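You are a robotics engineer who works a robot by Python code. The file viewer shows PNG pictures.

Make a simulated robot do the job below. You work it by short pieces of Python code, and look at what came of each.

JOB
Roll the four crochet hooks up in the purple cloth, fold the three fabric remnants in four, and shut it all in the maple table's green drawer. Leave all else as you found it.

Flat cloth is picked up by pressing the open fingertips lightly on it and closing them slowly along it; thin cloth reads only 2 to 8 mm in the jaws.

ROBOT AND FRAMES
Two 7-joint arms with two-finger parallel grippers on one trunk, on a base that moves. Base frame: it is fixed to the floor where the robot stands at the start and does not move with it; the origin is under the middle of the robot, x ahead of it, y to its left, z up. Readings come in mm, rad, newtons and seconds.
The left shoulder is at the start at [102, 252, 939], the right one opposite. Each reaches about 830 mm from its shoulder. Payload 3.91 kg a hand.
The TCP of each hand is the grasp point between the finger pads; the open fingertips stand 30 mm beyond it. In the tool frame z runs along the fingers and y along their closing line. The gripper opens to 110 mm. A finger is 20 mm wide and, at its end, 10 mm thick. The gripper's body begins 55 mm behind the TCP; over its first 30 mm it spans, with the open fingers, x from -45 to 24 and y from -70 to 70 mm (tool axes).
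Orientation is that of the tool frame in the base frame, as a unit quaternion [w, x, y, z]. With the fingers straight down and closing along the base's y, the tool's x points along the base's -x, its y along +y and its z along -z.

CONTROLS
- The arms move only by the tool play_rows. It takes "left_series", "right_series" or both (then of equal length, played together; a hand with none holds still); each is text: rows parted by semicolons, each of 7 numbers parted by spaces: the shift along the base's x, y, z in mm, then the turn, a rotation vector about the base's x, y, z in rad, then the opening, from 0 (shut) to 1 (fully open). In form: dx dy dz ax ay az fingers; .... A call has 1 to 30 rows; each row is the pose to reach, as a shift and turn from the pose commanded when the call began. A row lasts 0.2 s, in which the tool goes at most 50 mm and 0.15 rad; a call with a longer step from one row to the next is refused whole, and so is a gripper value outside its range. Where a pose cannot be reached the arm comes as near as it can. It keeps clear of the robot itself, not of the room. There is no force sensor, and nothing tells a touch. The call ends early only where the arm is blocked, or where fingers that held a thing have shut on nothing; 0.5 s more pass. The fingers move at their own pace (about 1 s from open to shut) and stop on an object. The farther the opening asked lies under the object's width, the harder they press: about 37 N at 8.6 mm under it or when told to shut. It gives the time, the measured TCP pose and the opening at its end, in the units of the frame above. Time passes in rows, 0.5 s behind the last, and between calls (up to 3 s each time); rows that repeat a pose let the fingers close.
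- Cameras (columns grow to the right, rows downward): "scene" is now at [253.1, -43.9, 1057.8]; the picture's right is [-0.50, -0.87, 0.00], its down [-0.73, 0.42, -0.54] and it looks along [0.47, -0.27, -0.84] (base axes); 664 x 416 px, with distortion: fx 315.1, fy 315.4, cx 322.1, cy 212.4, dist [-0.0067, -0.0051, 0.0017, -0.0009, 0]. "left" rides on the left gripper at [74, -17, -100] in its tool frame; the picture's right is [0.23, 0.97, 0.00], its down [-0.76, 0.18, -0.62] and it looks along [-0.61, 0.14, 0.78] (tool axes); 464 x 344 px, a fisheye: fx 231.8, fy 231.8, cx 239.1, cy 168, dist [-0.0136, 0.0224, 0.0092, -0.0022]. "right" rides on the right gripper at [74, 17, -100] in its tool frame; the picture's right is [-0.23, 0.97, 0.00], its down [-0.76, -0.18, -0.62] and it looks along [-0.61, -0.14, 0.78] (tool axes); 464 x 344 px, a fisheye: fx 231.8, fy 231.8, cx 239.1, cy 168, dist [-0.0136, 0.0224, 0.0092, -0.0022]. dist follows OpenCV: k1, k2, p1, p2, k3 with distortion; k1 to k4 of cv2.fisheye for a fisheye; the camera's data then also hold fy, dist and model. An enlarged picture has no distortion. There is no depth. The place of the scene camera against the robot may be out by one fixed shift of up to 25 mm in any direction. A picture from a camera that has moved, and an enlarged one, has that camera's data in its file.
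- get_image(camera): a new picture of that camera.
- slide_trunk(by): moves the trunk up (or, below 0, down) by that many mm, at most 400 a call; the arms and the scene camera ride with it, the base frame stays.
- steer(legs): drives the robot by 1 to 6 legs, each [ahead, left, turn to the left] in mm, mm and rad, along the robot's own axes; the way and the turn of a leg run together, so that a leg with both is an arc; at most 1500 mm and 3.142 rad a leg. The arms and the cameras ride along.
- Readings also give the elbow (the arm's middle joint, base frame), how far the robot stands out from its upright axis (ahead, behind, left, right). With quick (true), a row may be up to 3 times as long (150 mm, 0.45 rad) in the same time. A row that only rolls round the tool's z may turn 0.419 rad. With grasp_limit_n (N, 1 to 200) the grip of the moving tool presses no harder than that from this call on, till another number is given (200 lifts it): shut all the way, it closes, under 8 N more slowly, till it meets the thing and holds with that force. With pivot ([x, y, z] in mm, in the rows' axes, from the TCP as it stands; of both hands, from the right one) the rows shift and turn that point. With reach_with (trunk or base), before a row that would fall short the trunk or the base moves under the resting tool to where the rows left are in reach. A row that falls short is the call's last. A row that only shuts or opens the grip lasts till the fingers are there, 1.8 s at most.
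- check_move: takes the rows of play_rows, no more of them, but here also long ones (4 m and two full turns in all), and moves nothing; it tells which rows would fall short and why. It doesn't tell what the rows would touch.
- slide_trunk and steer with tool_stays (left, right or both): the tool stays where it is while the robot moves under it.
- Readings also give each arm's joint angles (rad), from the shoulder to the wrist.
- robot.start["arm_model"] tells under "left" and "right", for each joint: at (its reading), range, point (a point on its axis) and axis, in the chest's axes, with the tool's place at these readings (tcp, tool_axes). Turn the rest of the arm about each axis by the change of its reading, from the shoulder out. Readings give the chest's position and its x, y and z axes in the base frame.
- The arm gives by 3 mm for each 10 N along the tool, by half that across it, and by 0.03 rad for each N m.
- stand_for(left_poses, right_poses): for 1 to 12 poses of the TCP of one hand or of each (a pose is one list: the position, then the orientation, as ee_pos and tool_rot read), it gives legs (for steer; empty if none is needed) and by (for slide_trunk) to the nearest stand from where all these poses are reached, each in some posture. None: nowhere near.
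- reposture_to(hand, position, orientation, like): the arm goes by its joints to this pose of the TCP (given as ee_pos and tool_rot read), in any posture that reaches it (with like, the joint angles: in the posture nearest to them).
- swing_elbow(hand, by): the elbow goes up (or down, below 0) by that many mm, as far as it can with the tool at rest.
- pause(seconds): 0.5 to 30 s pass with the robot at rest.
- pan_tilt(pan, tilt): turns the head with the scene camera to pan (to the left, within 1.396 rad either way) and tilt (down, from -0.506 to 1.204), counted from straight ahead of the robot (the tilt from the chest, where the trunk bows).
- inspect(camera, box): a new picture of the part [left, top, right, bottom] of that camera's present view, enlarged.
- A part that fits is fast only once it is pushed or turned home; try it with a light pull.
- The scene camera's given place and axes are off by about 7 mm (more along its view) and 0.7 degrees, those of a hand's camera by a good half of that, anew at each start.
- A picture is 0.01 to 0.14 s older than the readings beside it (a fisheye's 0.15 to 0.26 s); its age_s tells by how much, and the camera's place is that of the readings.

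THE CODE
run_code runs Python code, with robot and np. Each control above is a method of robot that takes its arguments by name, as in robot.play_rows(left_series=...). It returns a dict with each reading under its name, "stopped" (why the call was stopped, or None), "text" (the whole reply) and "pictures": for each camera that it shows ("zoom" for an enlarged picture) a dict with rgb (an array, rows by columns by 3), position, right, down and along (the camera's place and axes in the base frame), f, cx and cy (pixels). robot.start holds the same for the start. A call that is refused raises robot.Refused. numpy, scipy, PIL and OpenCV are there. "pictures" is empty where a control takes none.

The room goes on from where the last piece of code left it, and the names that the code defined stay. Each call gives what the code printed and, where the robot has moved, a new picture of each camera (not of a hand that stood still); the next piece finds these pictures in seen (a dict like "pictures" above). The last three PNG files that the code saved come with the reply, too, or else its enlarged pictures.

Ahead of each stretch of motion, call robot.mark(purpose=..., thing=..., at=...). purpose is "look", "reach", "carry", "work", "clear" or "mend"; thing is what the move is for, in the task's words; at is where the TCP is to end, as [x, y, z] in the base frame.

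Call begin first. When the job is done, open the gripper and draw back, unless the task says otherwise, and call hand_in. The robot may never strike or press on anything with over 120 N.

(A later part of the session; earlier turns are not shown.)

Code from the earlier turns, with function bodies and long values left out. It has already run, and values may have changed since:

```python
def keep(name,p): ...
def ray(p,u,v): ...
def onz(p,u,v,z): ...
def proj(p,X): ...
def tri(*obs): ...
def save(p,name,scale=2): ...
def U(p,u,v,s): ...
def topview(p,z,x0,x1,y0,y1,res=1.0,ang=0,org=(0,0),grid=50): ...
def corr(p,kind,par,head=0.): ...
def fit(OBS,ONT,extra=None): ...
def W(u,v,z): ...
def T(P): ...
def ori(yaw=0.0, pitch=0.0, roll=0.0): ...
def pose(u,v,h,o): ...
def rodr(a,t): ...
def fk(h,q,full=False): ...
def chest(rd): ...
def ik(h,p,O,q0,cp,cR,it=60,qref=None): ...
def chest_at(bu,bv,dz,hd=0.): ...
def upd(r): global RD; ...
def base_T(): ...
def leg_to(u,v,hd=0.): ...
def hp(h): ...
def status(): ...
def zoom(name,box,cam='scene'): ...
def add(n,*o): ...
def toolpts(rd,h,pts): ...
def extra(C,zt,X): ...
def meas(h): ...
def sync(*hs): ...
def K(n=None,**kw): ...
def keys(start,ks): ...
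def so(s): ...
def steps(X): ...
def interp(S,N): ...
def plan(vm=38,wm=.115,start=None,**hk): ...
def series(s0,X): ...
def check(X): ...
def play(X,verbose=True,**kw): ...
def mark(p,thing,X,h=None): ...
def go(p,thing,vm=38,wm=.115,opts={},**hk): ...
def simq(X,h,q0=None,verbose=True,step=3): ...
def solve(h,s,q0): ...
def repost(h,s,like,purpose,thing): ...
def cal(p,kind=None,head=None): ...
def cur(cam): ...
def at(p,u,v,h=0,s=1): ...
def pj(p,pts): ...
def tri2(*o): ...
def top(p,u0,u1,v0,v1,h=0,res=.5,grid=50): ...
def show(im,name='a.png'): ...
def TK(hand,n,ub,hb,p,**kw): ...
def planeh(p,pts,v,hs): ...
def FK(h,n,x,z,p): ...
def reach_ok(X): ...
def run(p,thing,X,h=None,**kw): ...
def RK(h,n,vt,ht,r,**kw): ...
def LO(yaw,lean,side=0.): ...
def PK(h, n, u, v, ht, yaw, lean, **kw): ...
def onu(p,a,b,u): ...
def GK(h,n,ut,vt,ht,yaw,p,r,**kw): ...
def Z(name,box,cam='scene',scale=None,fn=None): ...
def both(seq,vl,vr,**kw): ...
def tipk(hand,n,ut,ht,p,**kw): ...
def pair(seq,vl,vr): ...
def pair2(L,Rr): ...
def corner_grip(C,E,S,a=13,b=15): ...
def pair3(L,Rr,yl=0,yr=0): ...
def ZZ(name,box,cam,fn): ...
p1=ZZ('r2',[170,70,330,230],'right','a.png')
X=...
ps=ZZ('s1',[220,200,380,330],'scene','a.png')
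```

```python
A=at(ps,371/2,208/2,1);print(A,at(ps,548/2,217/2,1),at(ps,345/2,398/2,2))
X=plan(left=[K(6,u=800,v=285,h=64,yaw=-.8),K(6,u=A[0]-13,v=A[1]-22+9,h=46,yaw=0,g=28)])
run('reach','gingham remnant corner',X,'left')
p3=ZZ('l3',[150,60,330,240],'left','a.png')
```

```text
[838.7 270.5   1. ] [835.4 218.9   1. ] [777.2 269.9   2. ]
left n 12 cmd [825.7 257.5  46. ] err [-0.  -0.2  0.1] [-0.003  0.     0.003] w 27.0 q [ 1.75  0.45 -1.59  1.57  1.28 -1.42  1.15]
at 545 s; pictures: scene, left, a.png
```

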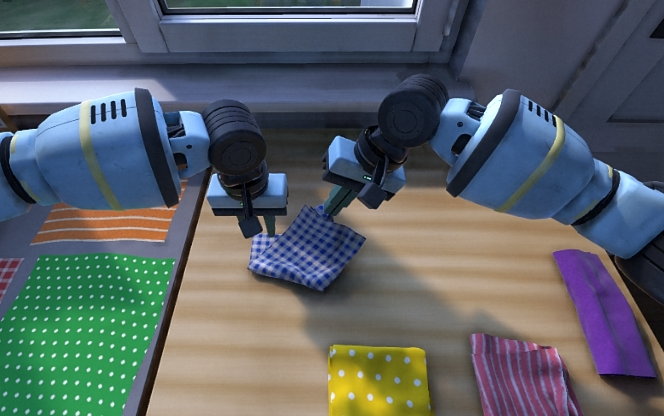

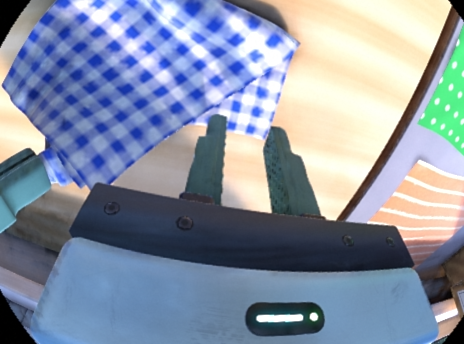

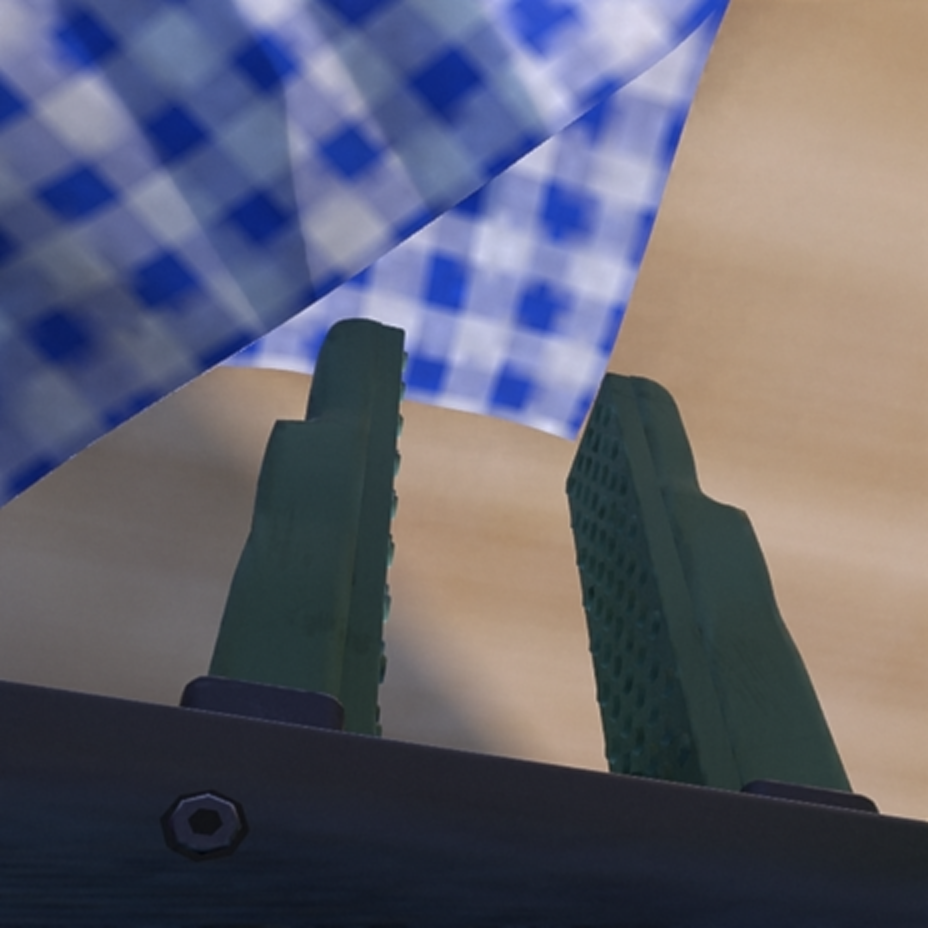

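```python
for hh in (1,-3):
  for n,(x,y,h) in dict(A=(574,439,hh),Ae=(405,399,hh),Ae2=(225,366,hh),As=(690,100,hh),top1=(345,282,14),top2=(550,137,10)).items():
    print('L',n,at(p3,x/2,y/2,h))
print('tips',at(p3,403/2,329/2,16),at(p3,608/2,374/2,16),at(p3,567/2,484/2,16))
```

```text
L A [836.6 275.5   1. ]
L Ae [835.5 247.4   1. ]
L Ae2 [836.  219.2   1. ]
L As [783.5 275.4   1. ]
L top1 [812.6 235.3  14. ]
L top2 [789.7 257.4  10. ]
L A [838.9 276.6  -3. ]
L Ae [837.8 247.7  -3. ]
L Ae2 [838.3 218.7  -3. ]
L As [784.3 276.4  -3. ]
L top1 [812.6 235.3  14. ]
L top2 [789.7 257.4  10. ]
tips [816.6 244.   16. ] [816.9 273.1  16. ] [835.9 272.8  16. ]
at 545 s; pictures: none, as the robot has not moved
```

```python
X=plan(left=[K(1,u=828.5,v=255,h=38),K(2,h=22.3),K(1),K(5,g=7),K(1,g=0),K(1)])
run('reach','gingham remnant corner',X,'left')
p3=ZZ('l3',[150,60,330,240],'left','a.png')
```

```text
left n 11 cmd [828.5 255.   22.3] err [ 0.6 -0.   2.5] [-0.001 -0.001  0.001] w 0.0 q [ 1.71  0.42 -1.6   1.52  1.25 -1.39  1.13]
at 559 s; pictures: scene, left, a.png
```

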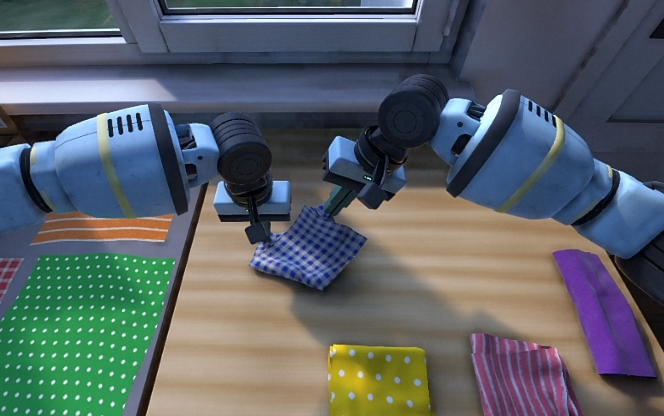

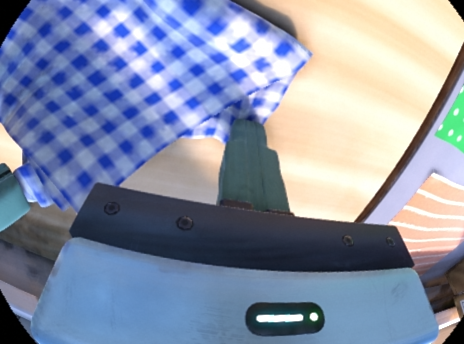

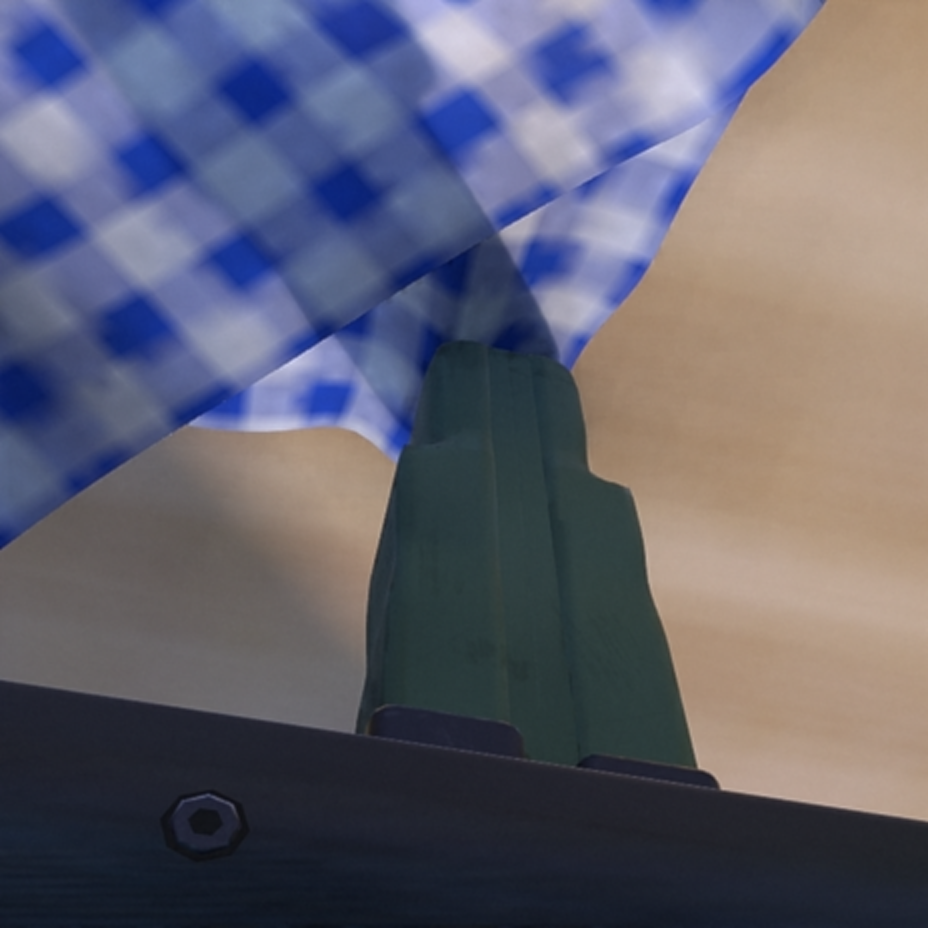

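```python
X=plan(left=[K(1,h=34),K(2,h=42,v=247,g=27)])
run('mend','gingham remnant corner',X,'left')
p3=ZZ('l3',[150,60,330,240],'left','a.png')
ps=ZZ('s1',[220,200,380,330],'scene','b.png')
```

```text
left n 3 cmd [828.5 247.   42. ] err [0.  0.  0.5] [-0.001 -0.001  0.001] w 27.2 q [ 1.74  0.41 -1.58  1.54  1.27 -1.42  1.15]
at 560 s; pictures: scene, left, a.png, b.png
```

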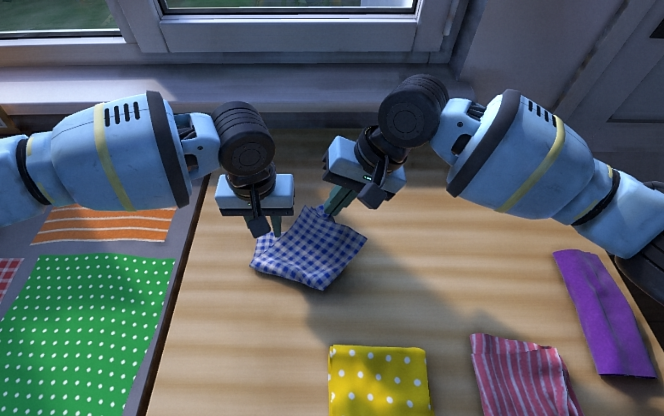

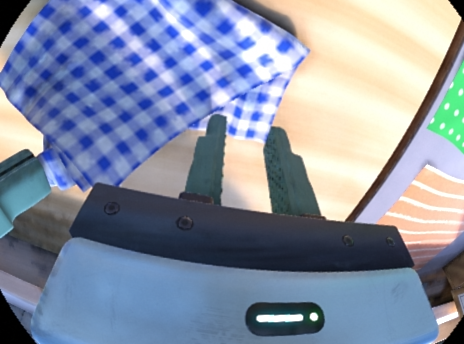

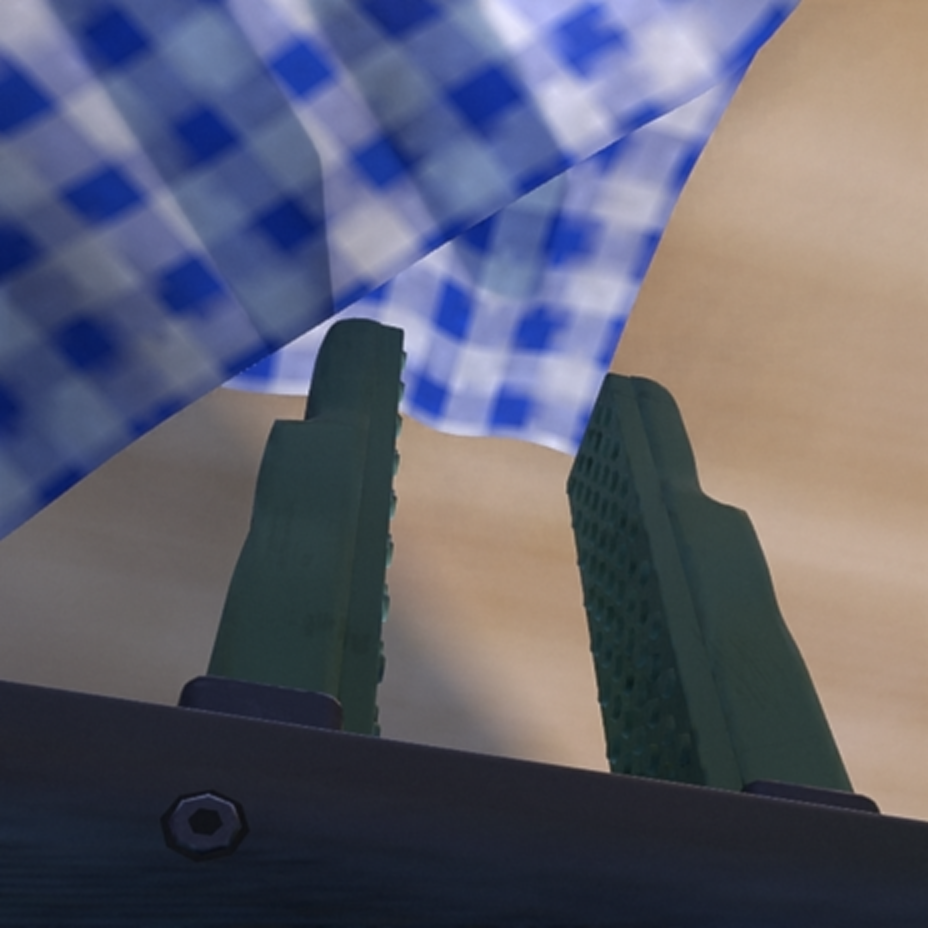

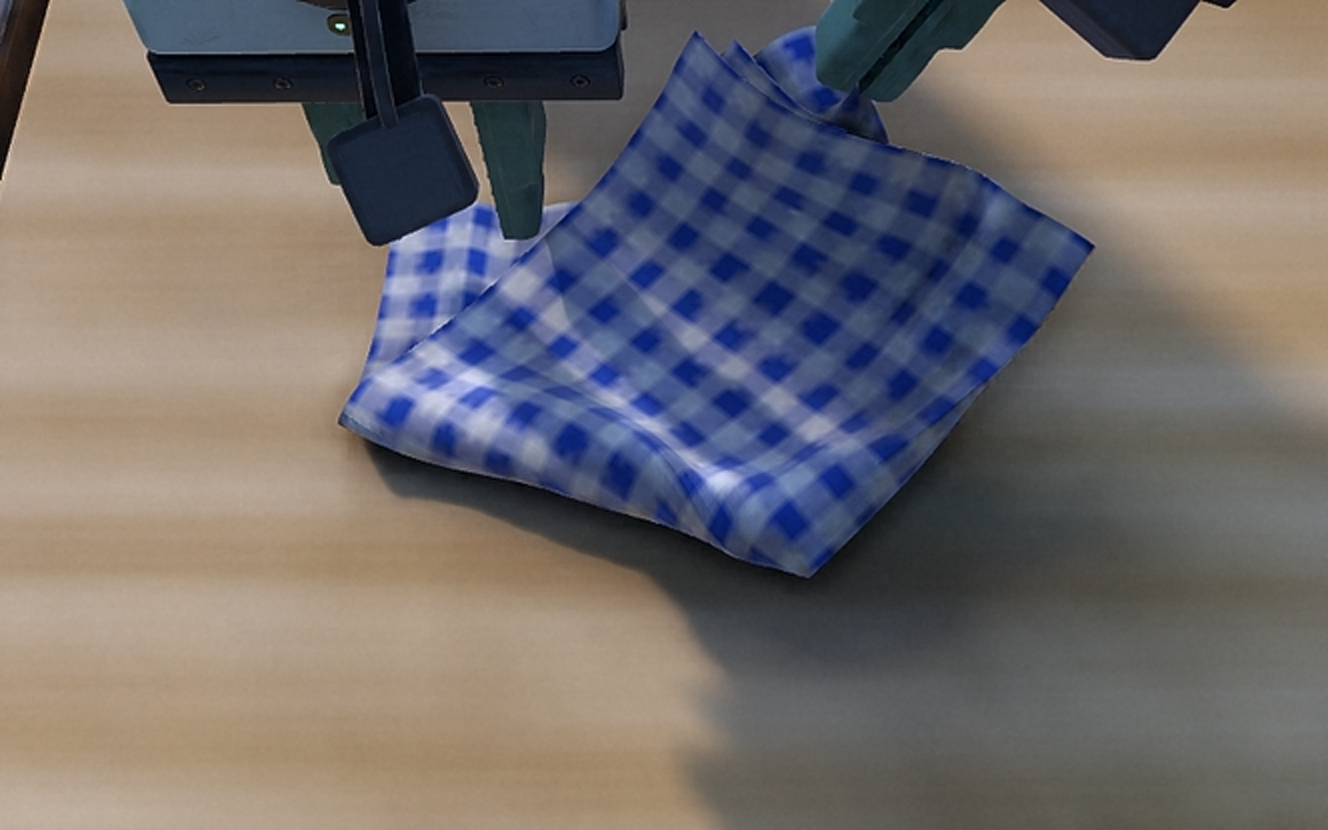

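```python
hh=-3
for n,(x,y,h) in dict(A=(577,455,hh),Ae=(470,435,0),Ae1=(403,413,hh),Ae2=(222,387,hh),As=(690,180,hh),top1=(333,315,14),top2=(550,180,10),top0=(222,385,22)).items():
    print('L',n,at(p3,x/2,y/2,h))
print('S',at(ps,520/2,255/2,14),at(ps,575/2,200/2,25))
```

```text
L A [842.5 266.5  -3. ]
L Ae [840.9 248.   -0. ]
L Ae1 [841.1 237.1  -3. ]
L Ae2 [842.9 208.5  -3. ]
L As [796.2 268.6  -3. ]
L top1 [818.8 224.   14. ]
L top2 [796.6 247.8  10. ]
L top0 [827.8 211.6  22. ]
S [815.1 223.6  14. ] [826.1 208.   25. ]
at 560 s; pictures: none, as the robot has not moved
```

```python
X=plan(left=[K(1,u=832,v=244.5,h=35,roll=.01),K(2,h=21.8),K(1),K(5,g=7),K(1,g=0),K(1)])
run('mend','gingham remnant corner',X,'left')
p3=ZZ('l3',[150,60,330,240],'left','a.png')
```

```text
left n 11 cmd [832.  244.5  21.8] err [ 0.4 -0.8  3.3] [-0.005 -0.002 -0.005] w 1.8 q [ 1.72  0.39 -1.6   1.48  1.26 -1.39  1.12]
at 563 s; pictures: scene, left, a.png
```

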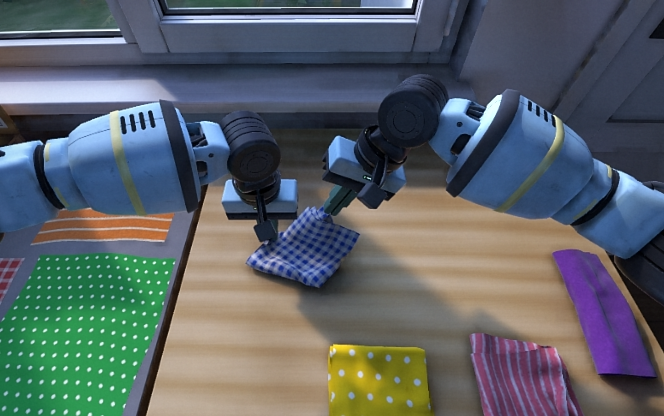

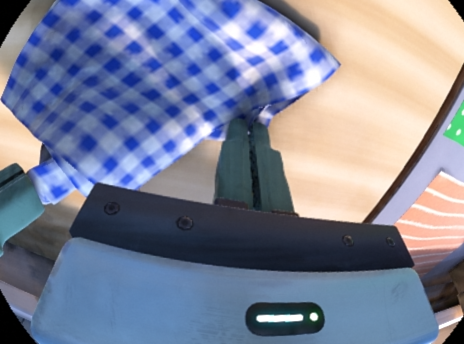

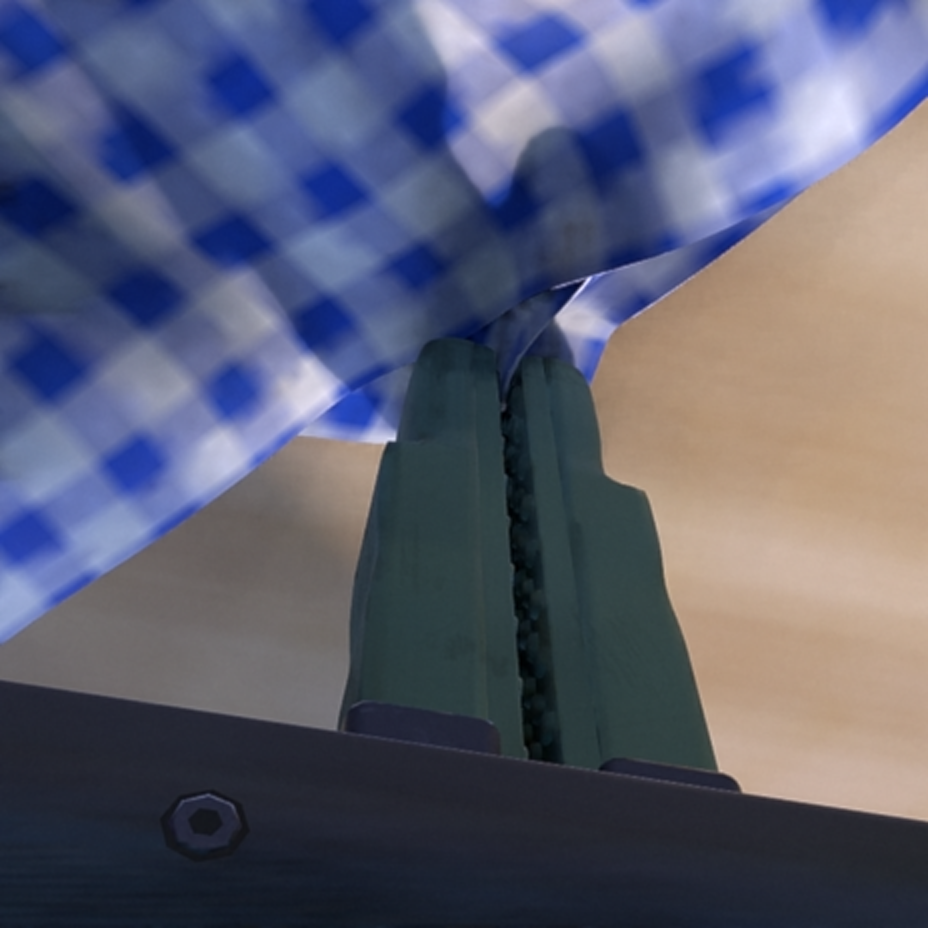

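```python
L=[GK('left',2,832,246,20,0,.05,0),GK('left',4,836,256,120,0,.25,-.05),GK('left',4,840,260,225,0,.42,-.1),GK('left',3,840,260,295,0,.5,-.1)]
Rr=[GK('right',2,840,120,80,0,.05,.45),GK('right',4,838,88,135,0,.25,.45),GK('right',4,840,76,225,0,.42,.45),GK('right',3,840,76,295,0,.5,.45)]
X=plan(left=L,right=Rr)
run('work','gingham remnant',X,'left')
ps=ZZ('s1',[170,40,470,340],'scene','a.png')
```

```text
left n 13 cmd [825.6 262.6 316.9] err [-0.1 -0.   0.9] [-0.     0.002 -0.001] w 1.8 q [ 2.14  0.62 -1.36  2.04  1.25 -1.6   1.41]
right n 13 cmd [825.6  64.5 317.1] err [-0.5  0.   0.5] [-0.004  0.001 -0.005] w 1.6 q [ 1.79  0.62 -1.    2.09  1.14 -1.52  1.44]
at 567 s; pictures: scene, right, left, a.png
```

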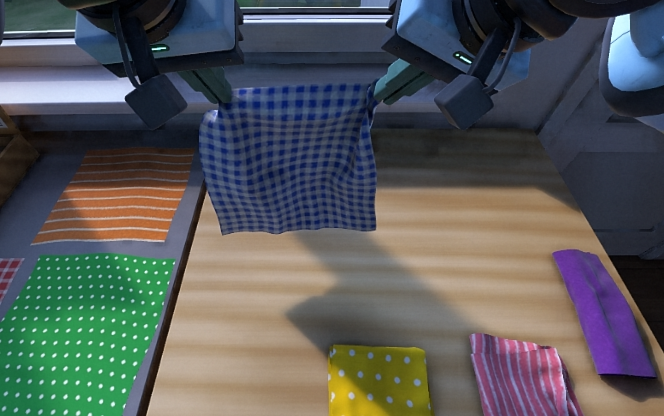

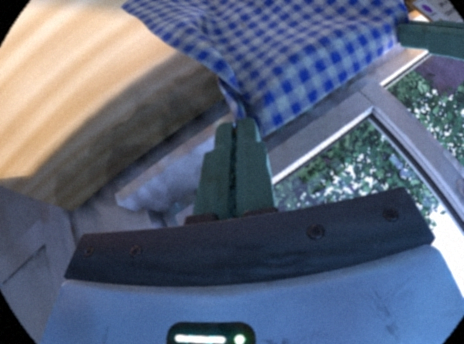

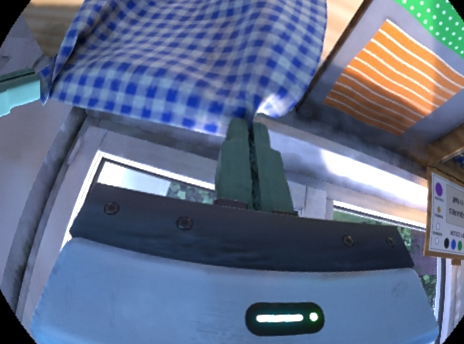

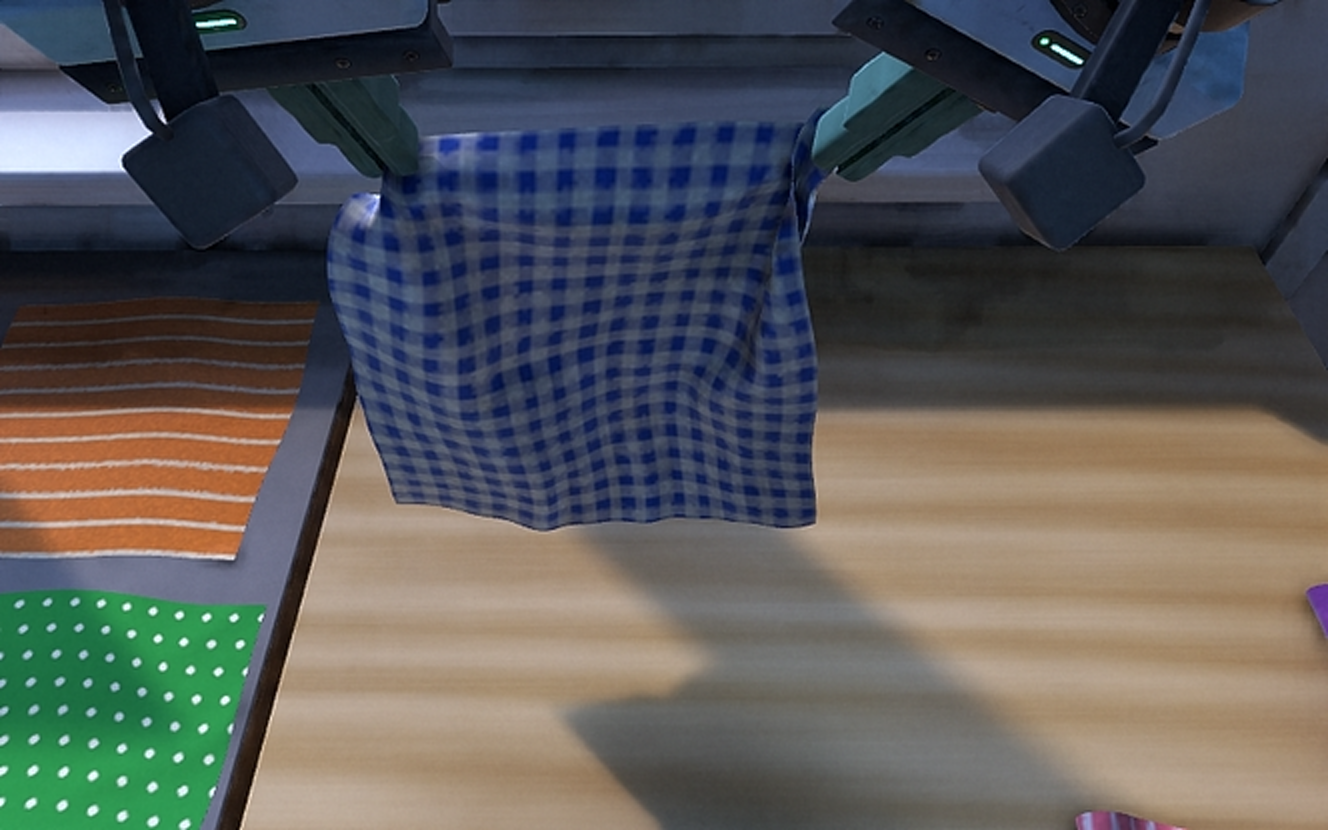

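```python
pr=ZZ('r2',[110,0,430,230],'right','a.png')
pl=ZZ('l3',[20,0,340,230],'left','b.png')
ps2=ZZ('s2',[330,60,420,150],'scene','c.png')
for x,y in [(396,502),(545,530),(816,525)]:
    print([at(ps,x/2,y/2,h) for h in (30,50,70)])
```

```text
[array([845.5, 322.8,  30. ]), array([831.9, 315.2,  50. ]), array([818.4, 307.6,  70. ])]
[array([823.6, 223.7,  30. ]), array([811. , 220.4,  50. ]), array([798.4, 217. ,  70. ])]
[array([826.8,  50.4,  30. ]), array([814. ,  54.4,  50. ]), array([801.3,  58.4,  70. ])]
at 568 s; pictures: a.png, b.png, c.png
```

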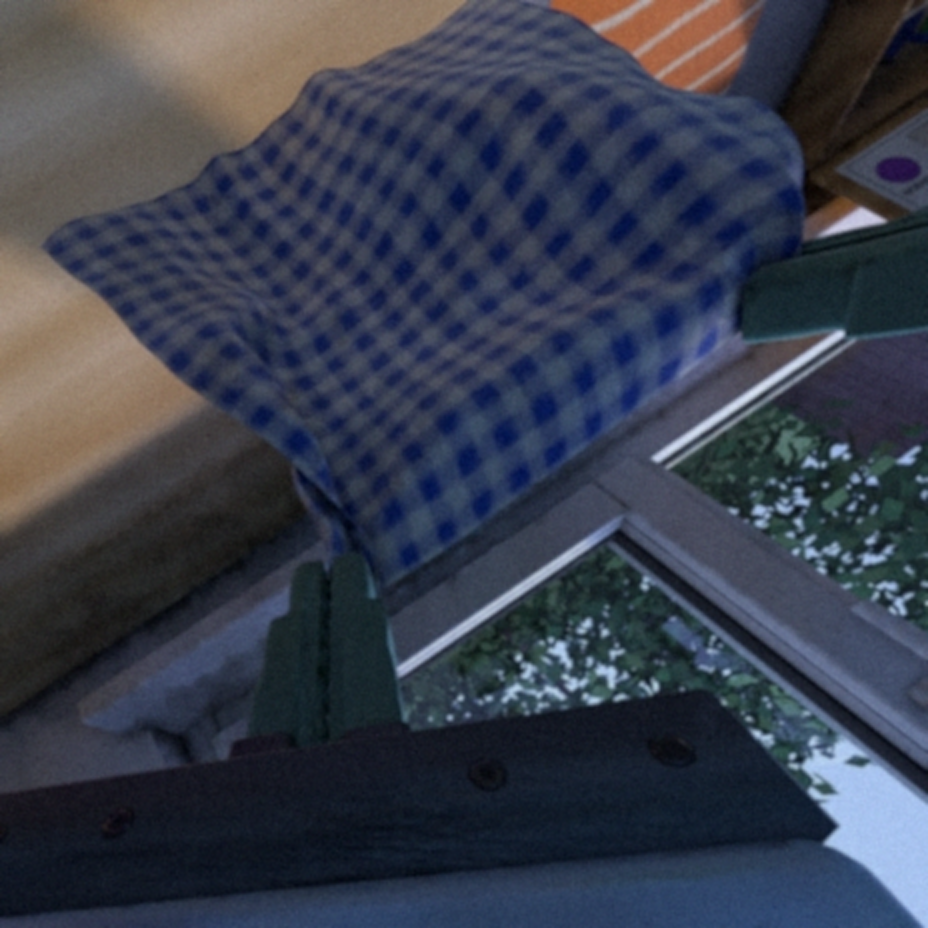

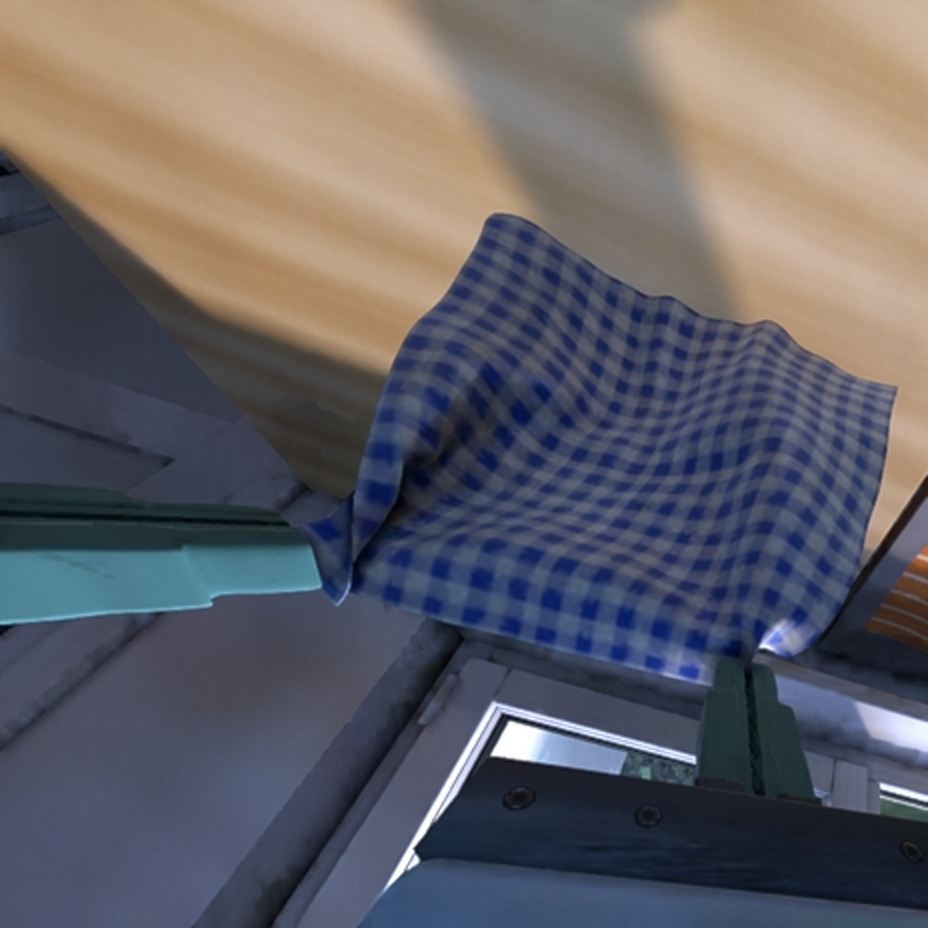

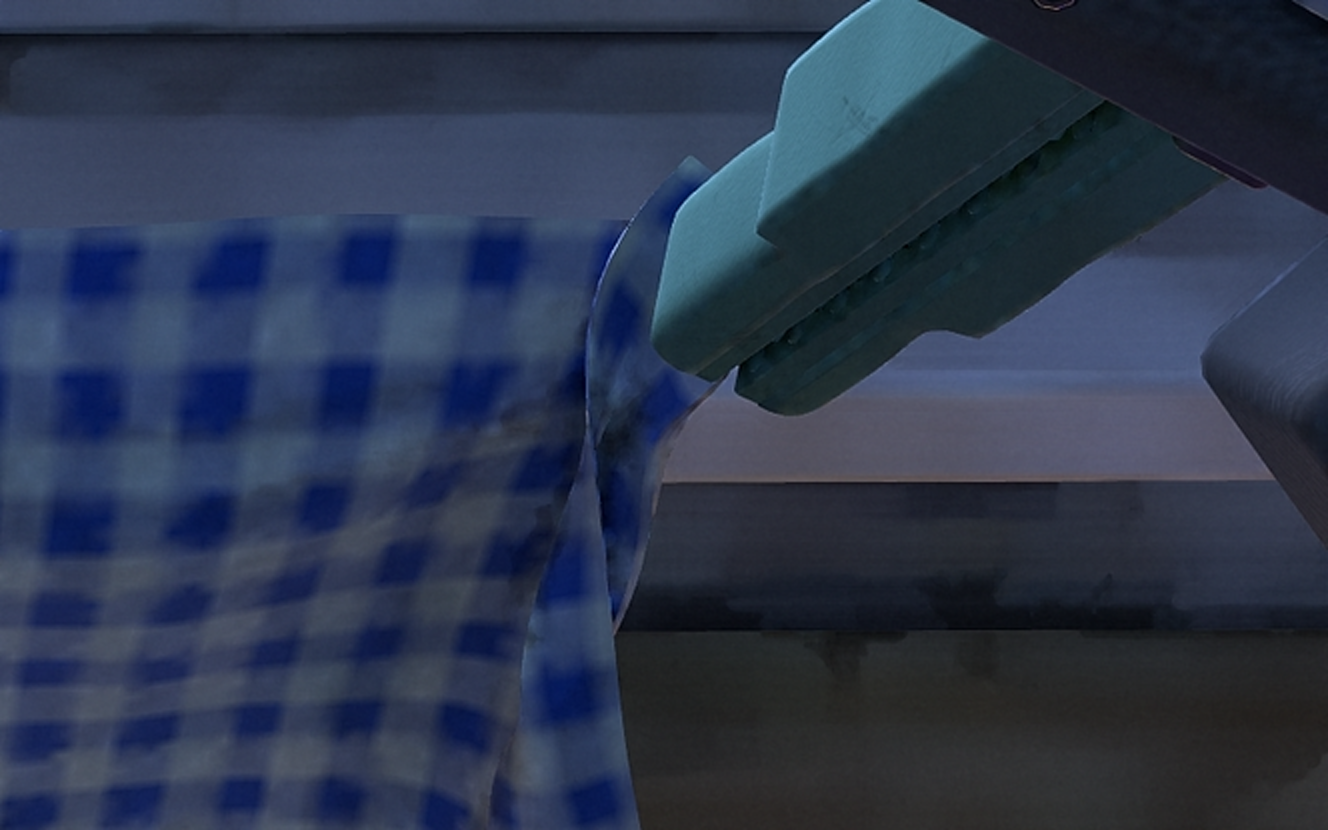

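```python
print(tri2((ps,396/2,502/2),(pl,897/2,387/2)))
print(tri2((ps,816/2,525/2),(pr,45/2,243/2)))
print(tri2((ps,816/2,525/2),(pl,497/2,213/2)))
print(tri2((ps,545/2,530/2),(pl,770/2,321/2)))
```

```text
(array([804.6, 303.8,  88.3]), array([3.5, 3.5]))
(array([805.9,  59.4,  64.9]), array([2.4, 2.4]))
(array([809.7,  56.4,  54.2]), array([1.7, 1.7]))
(array([810.2, 221.8,  49.2]), array([1.7, 1.7]))
at 568 s; pictures: none, as the robot has not moved
```

```python
path=[(3,895,285,.5),(2,898,258,.5),(2,862,228,.45),(2,812,188,.4),(2,758,146,.35),(2,706,110,.3)]
X=plan(left=[GK('left',n,u,260,h,0,p,-.1) for n,u,h,p in path],right=[GK('right',n,u,76,h,0,p,.45) for n,u,h,p in path])
run('work','gingham remnant',X,'left')
ps=ZZ('s1',[190,150,430,340],'scene','a.png')
```

```text
left n 13 cmd [697.1 262.9 134.2] err [-0.4  0.3  0.4] [ 0.004 -0.002 -0.001] w 1.8 q [ 1.8   0.68 -1.59  2.37  0.98 -1.53  1.71]
right n 13 cmd [697.1  63.5 134.2] err [ 0.   0.4 -0. ] [-0.005 -0.001 -0.004] w 1.6 q [ 1.37  0.77 -1.19  2.4   0.86 -1.36  1.54]
at 571 s; pictures: scene, right, left, a.png
```

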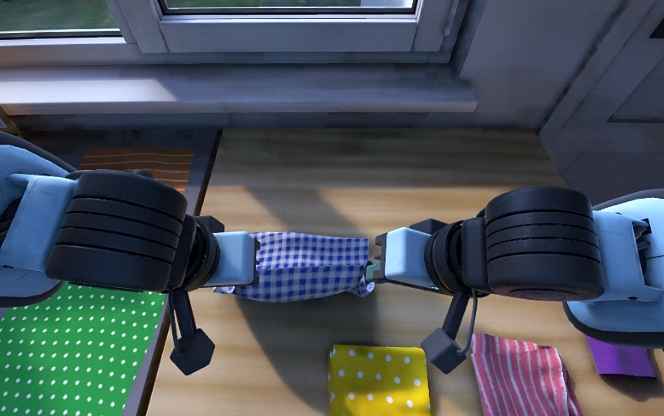

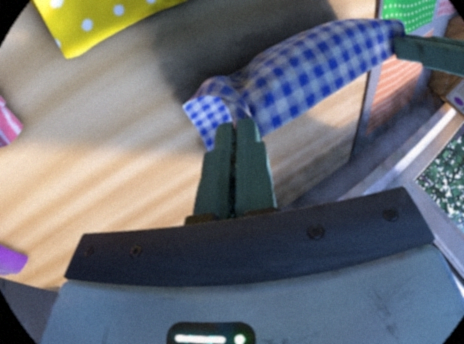

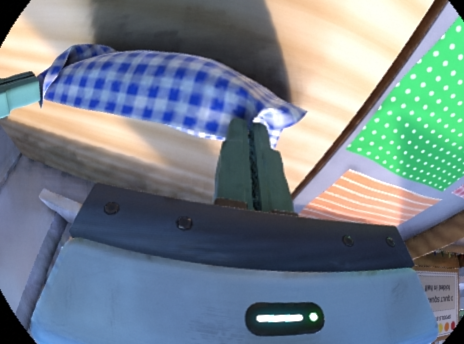

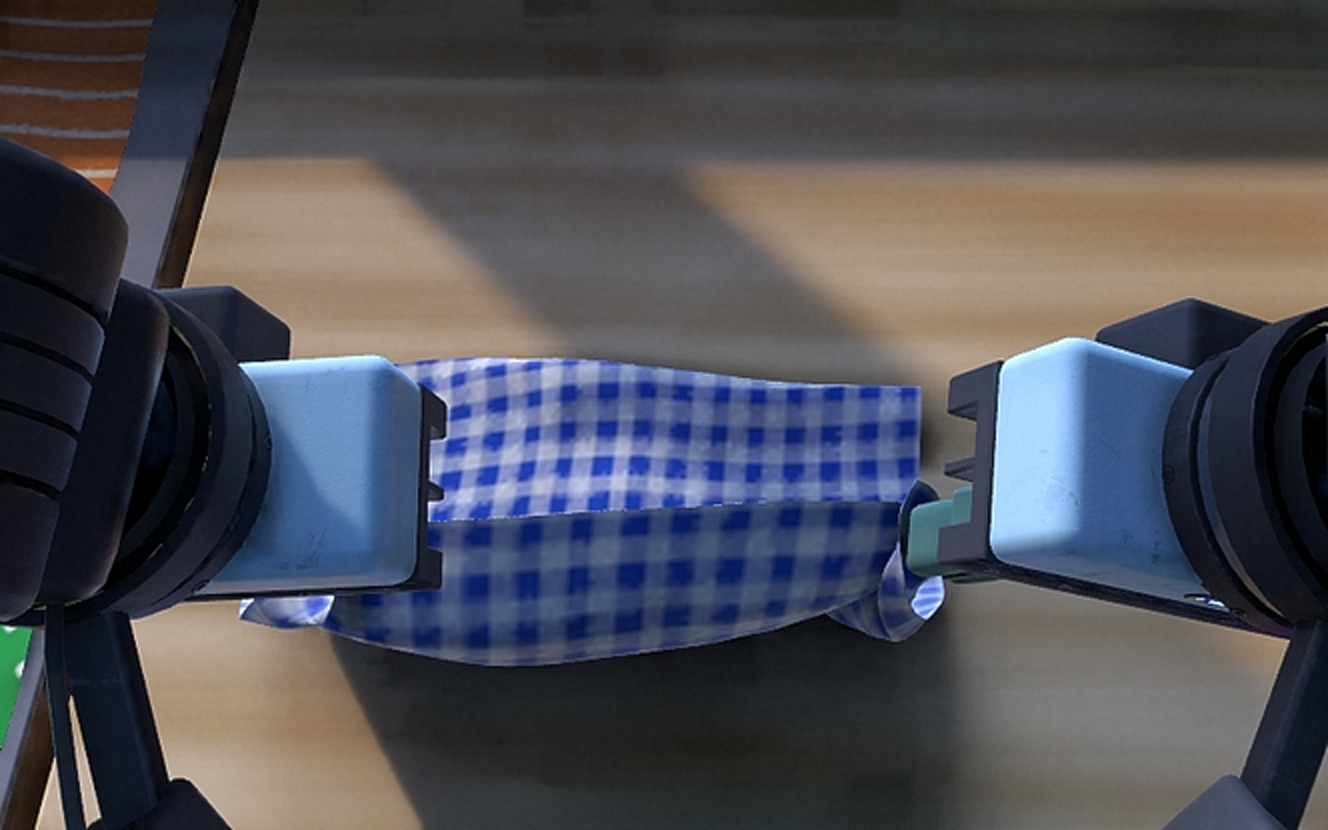

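```python
for x,y in [(920,387),(780,383),(640,366),(500,358),(400,364),(919,478)]: print(at(ps,x/2,y/2,1))
pl=ZZ('l3',[220,70,340,190],'left','a.png')
pr=ZZ('r2',[160,50,290,180],'right','b.png')
```

```text
[825.2  59.1   1. ]
[827.3 117.8   1. ]
[835.9 176.9   1. ]
[840.1 236.7   1. ]
[837.3 278.9   1. ]
[782.8  63.2   1. ]
at 571 s; pictures: a.png, b.png
```

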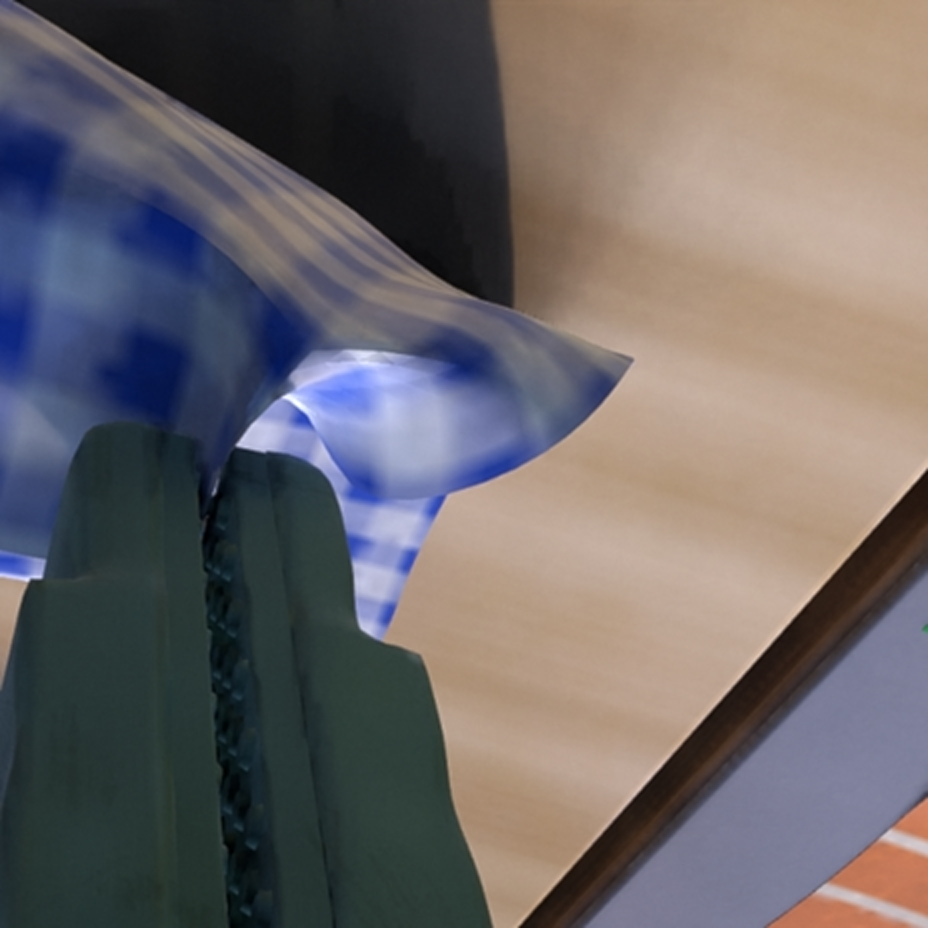

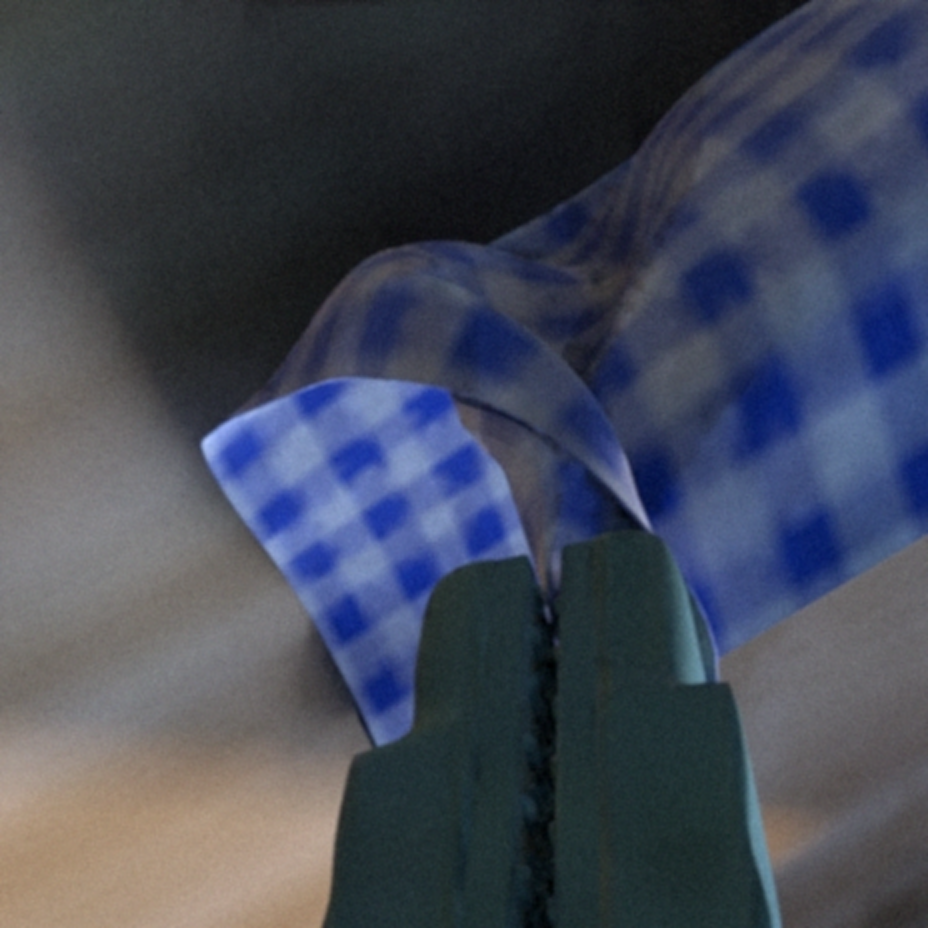

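```python
ps2=ZZ('s2',[250,215,380,296],'scene','a.png')
print(at(pl,447/2,495/2,-3),at(pl,385/2,637/2,-3),at(pl,10/2,575/2,-3))
print(at(pr,372/2,740/2,1),at(pr,203/2,443/2,5))
pl2=ZZ('l4',[130,90,250,170],'left','b.png')
```

```text
[790.2 314.1  -3. ] [830.7 316.9  -3. ] [843.3 241.2  -3. ]
[819.4  60.7   1. ] [738.7  60.1   5. ]
at 571 s; pictures: a.png, b.png
```

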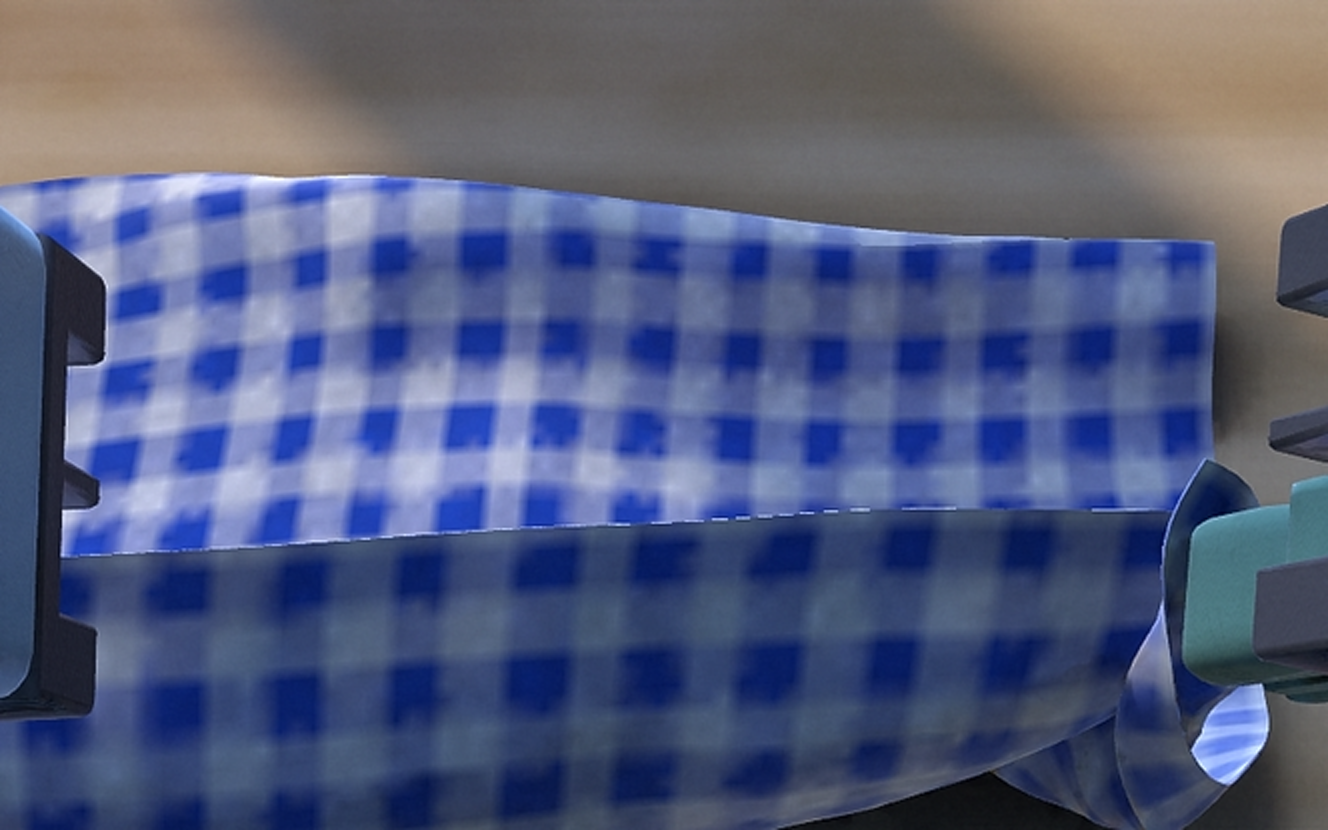

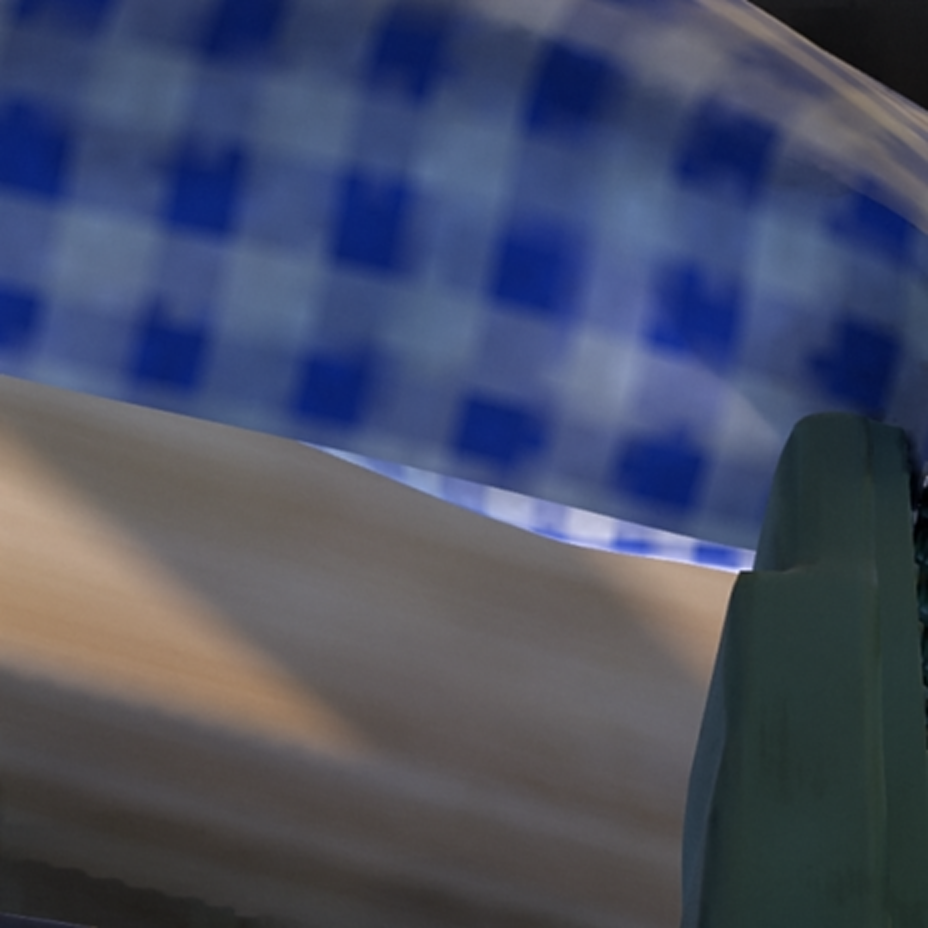

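```python
path=[(3,790,190,.35),(3,880,262,.4),(2,935,280,.4),(2,940,278,.35),(1,925,266,.35),(1,895,252,.35),(1,860,238,.35),(1,825,220,.33),(1,792,196,.3),(1,762,166,.3),(1,738,136,.3),(1,722,110,.3)]
X=plan(left=[GK('left',n,u,260,h,0,p,-.1) for n,u,h,p in path],right=[GK('right',n,u,76,h,0,p,.45) for n,u,h,p in path])
run('mend','gingham remnant',X,'left')
ps=ZZ('s1',[210,180,410,320],'scene','a.png')
```

```text
left n 18 cmd [713.1 262.9 134.2] err [-0.8 -0.2 -0.3] [-0.003  0.002 -0.001] w 1.8 q [ 1.81  0.68 -1.59  2.32  0.99 -1.5   1.66]
right n 18 cmd [713.1  63.5 134.2] err [-0.2 -0.4  0.2] [ 0.001 -0.003  0.003] w 1.6 q [ 1.39  0.77 -1.19  2.35  0.9  -1.33  1.5 ]
at 575 s; pictures: scene, right, left, a.png
```

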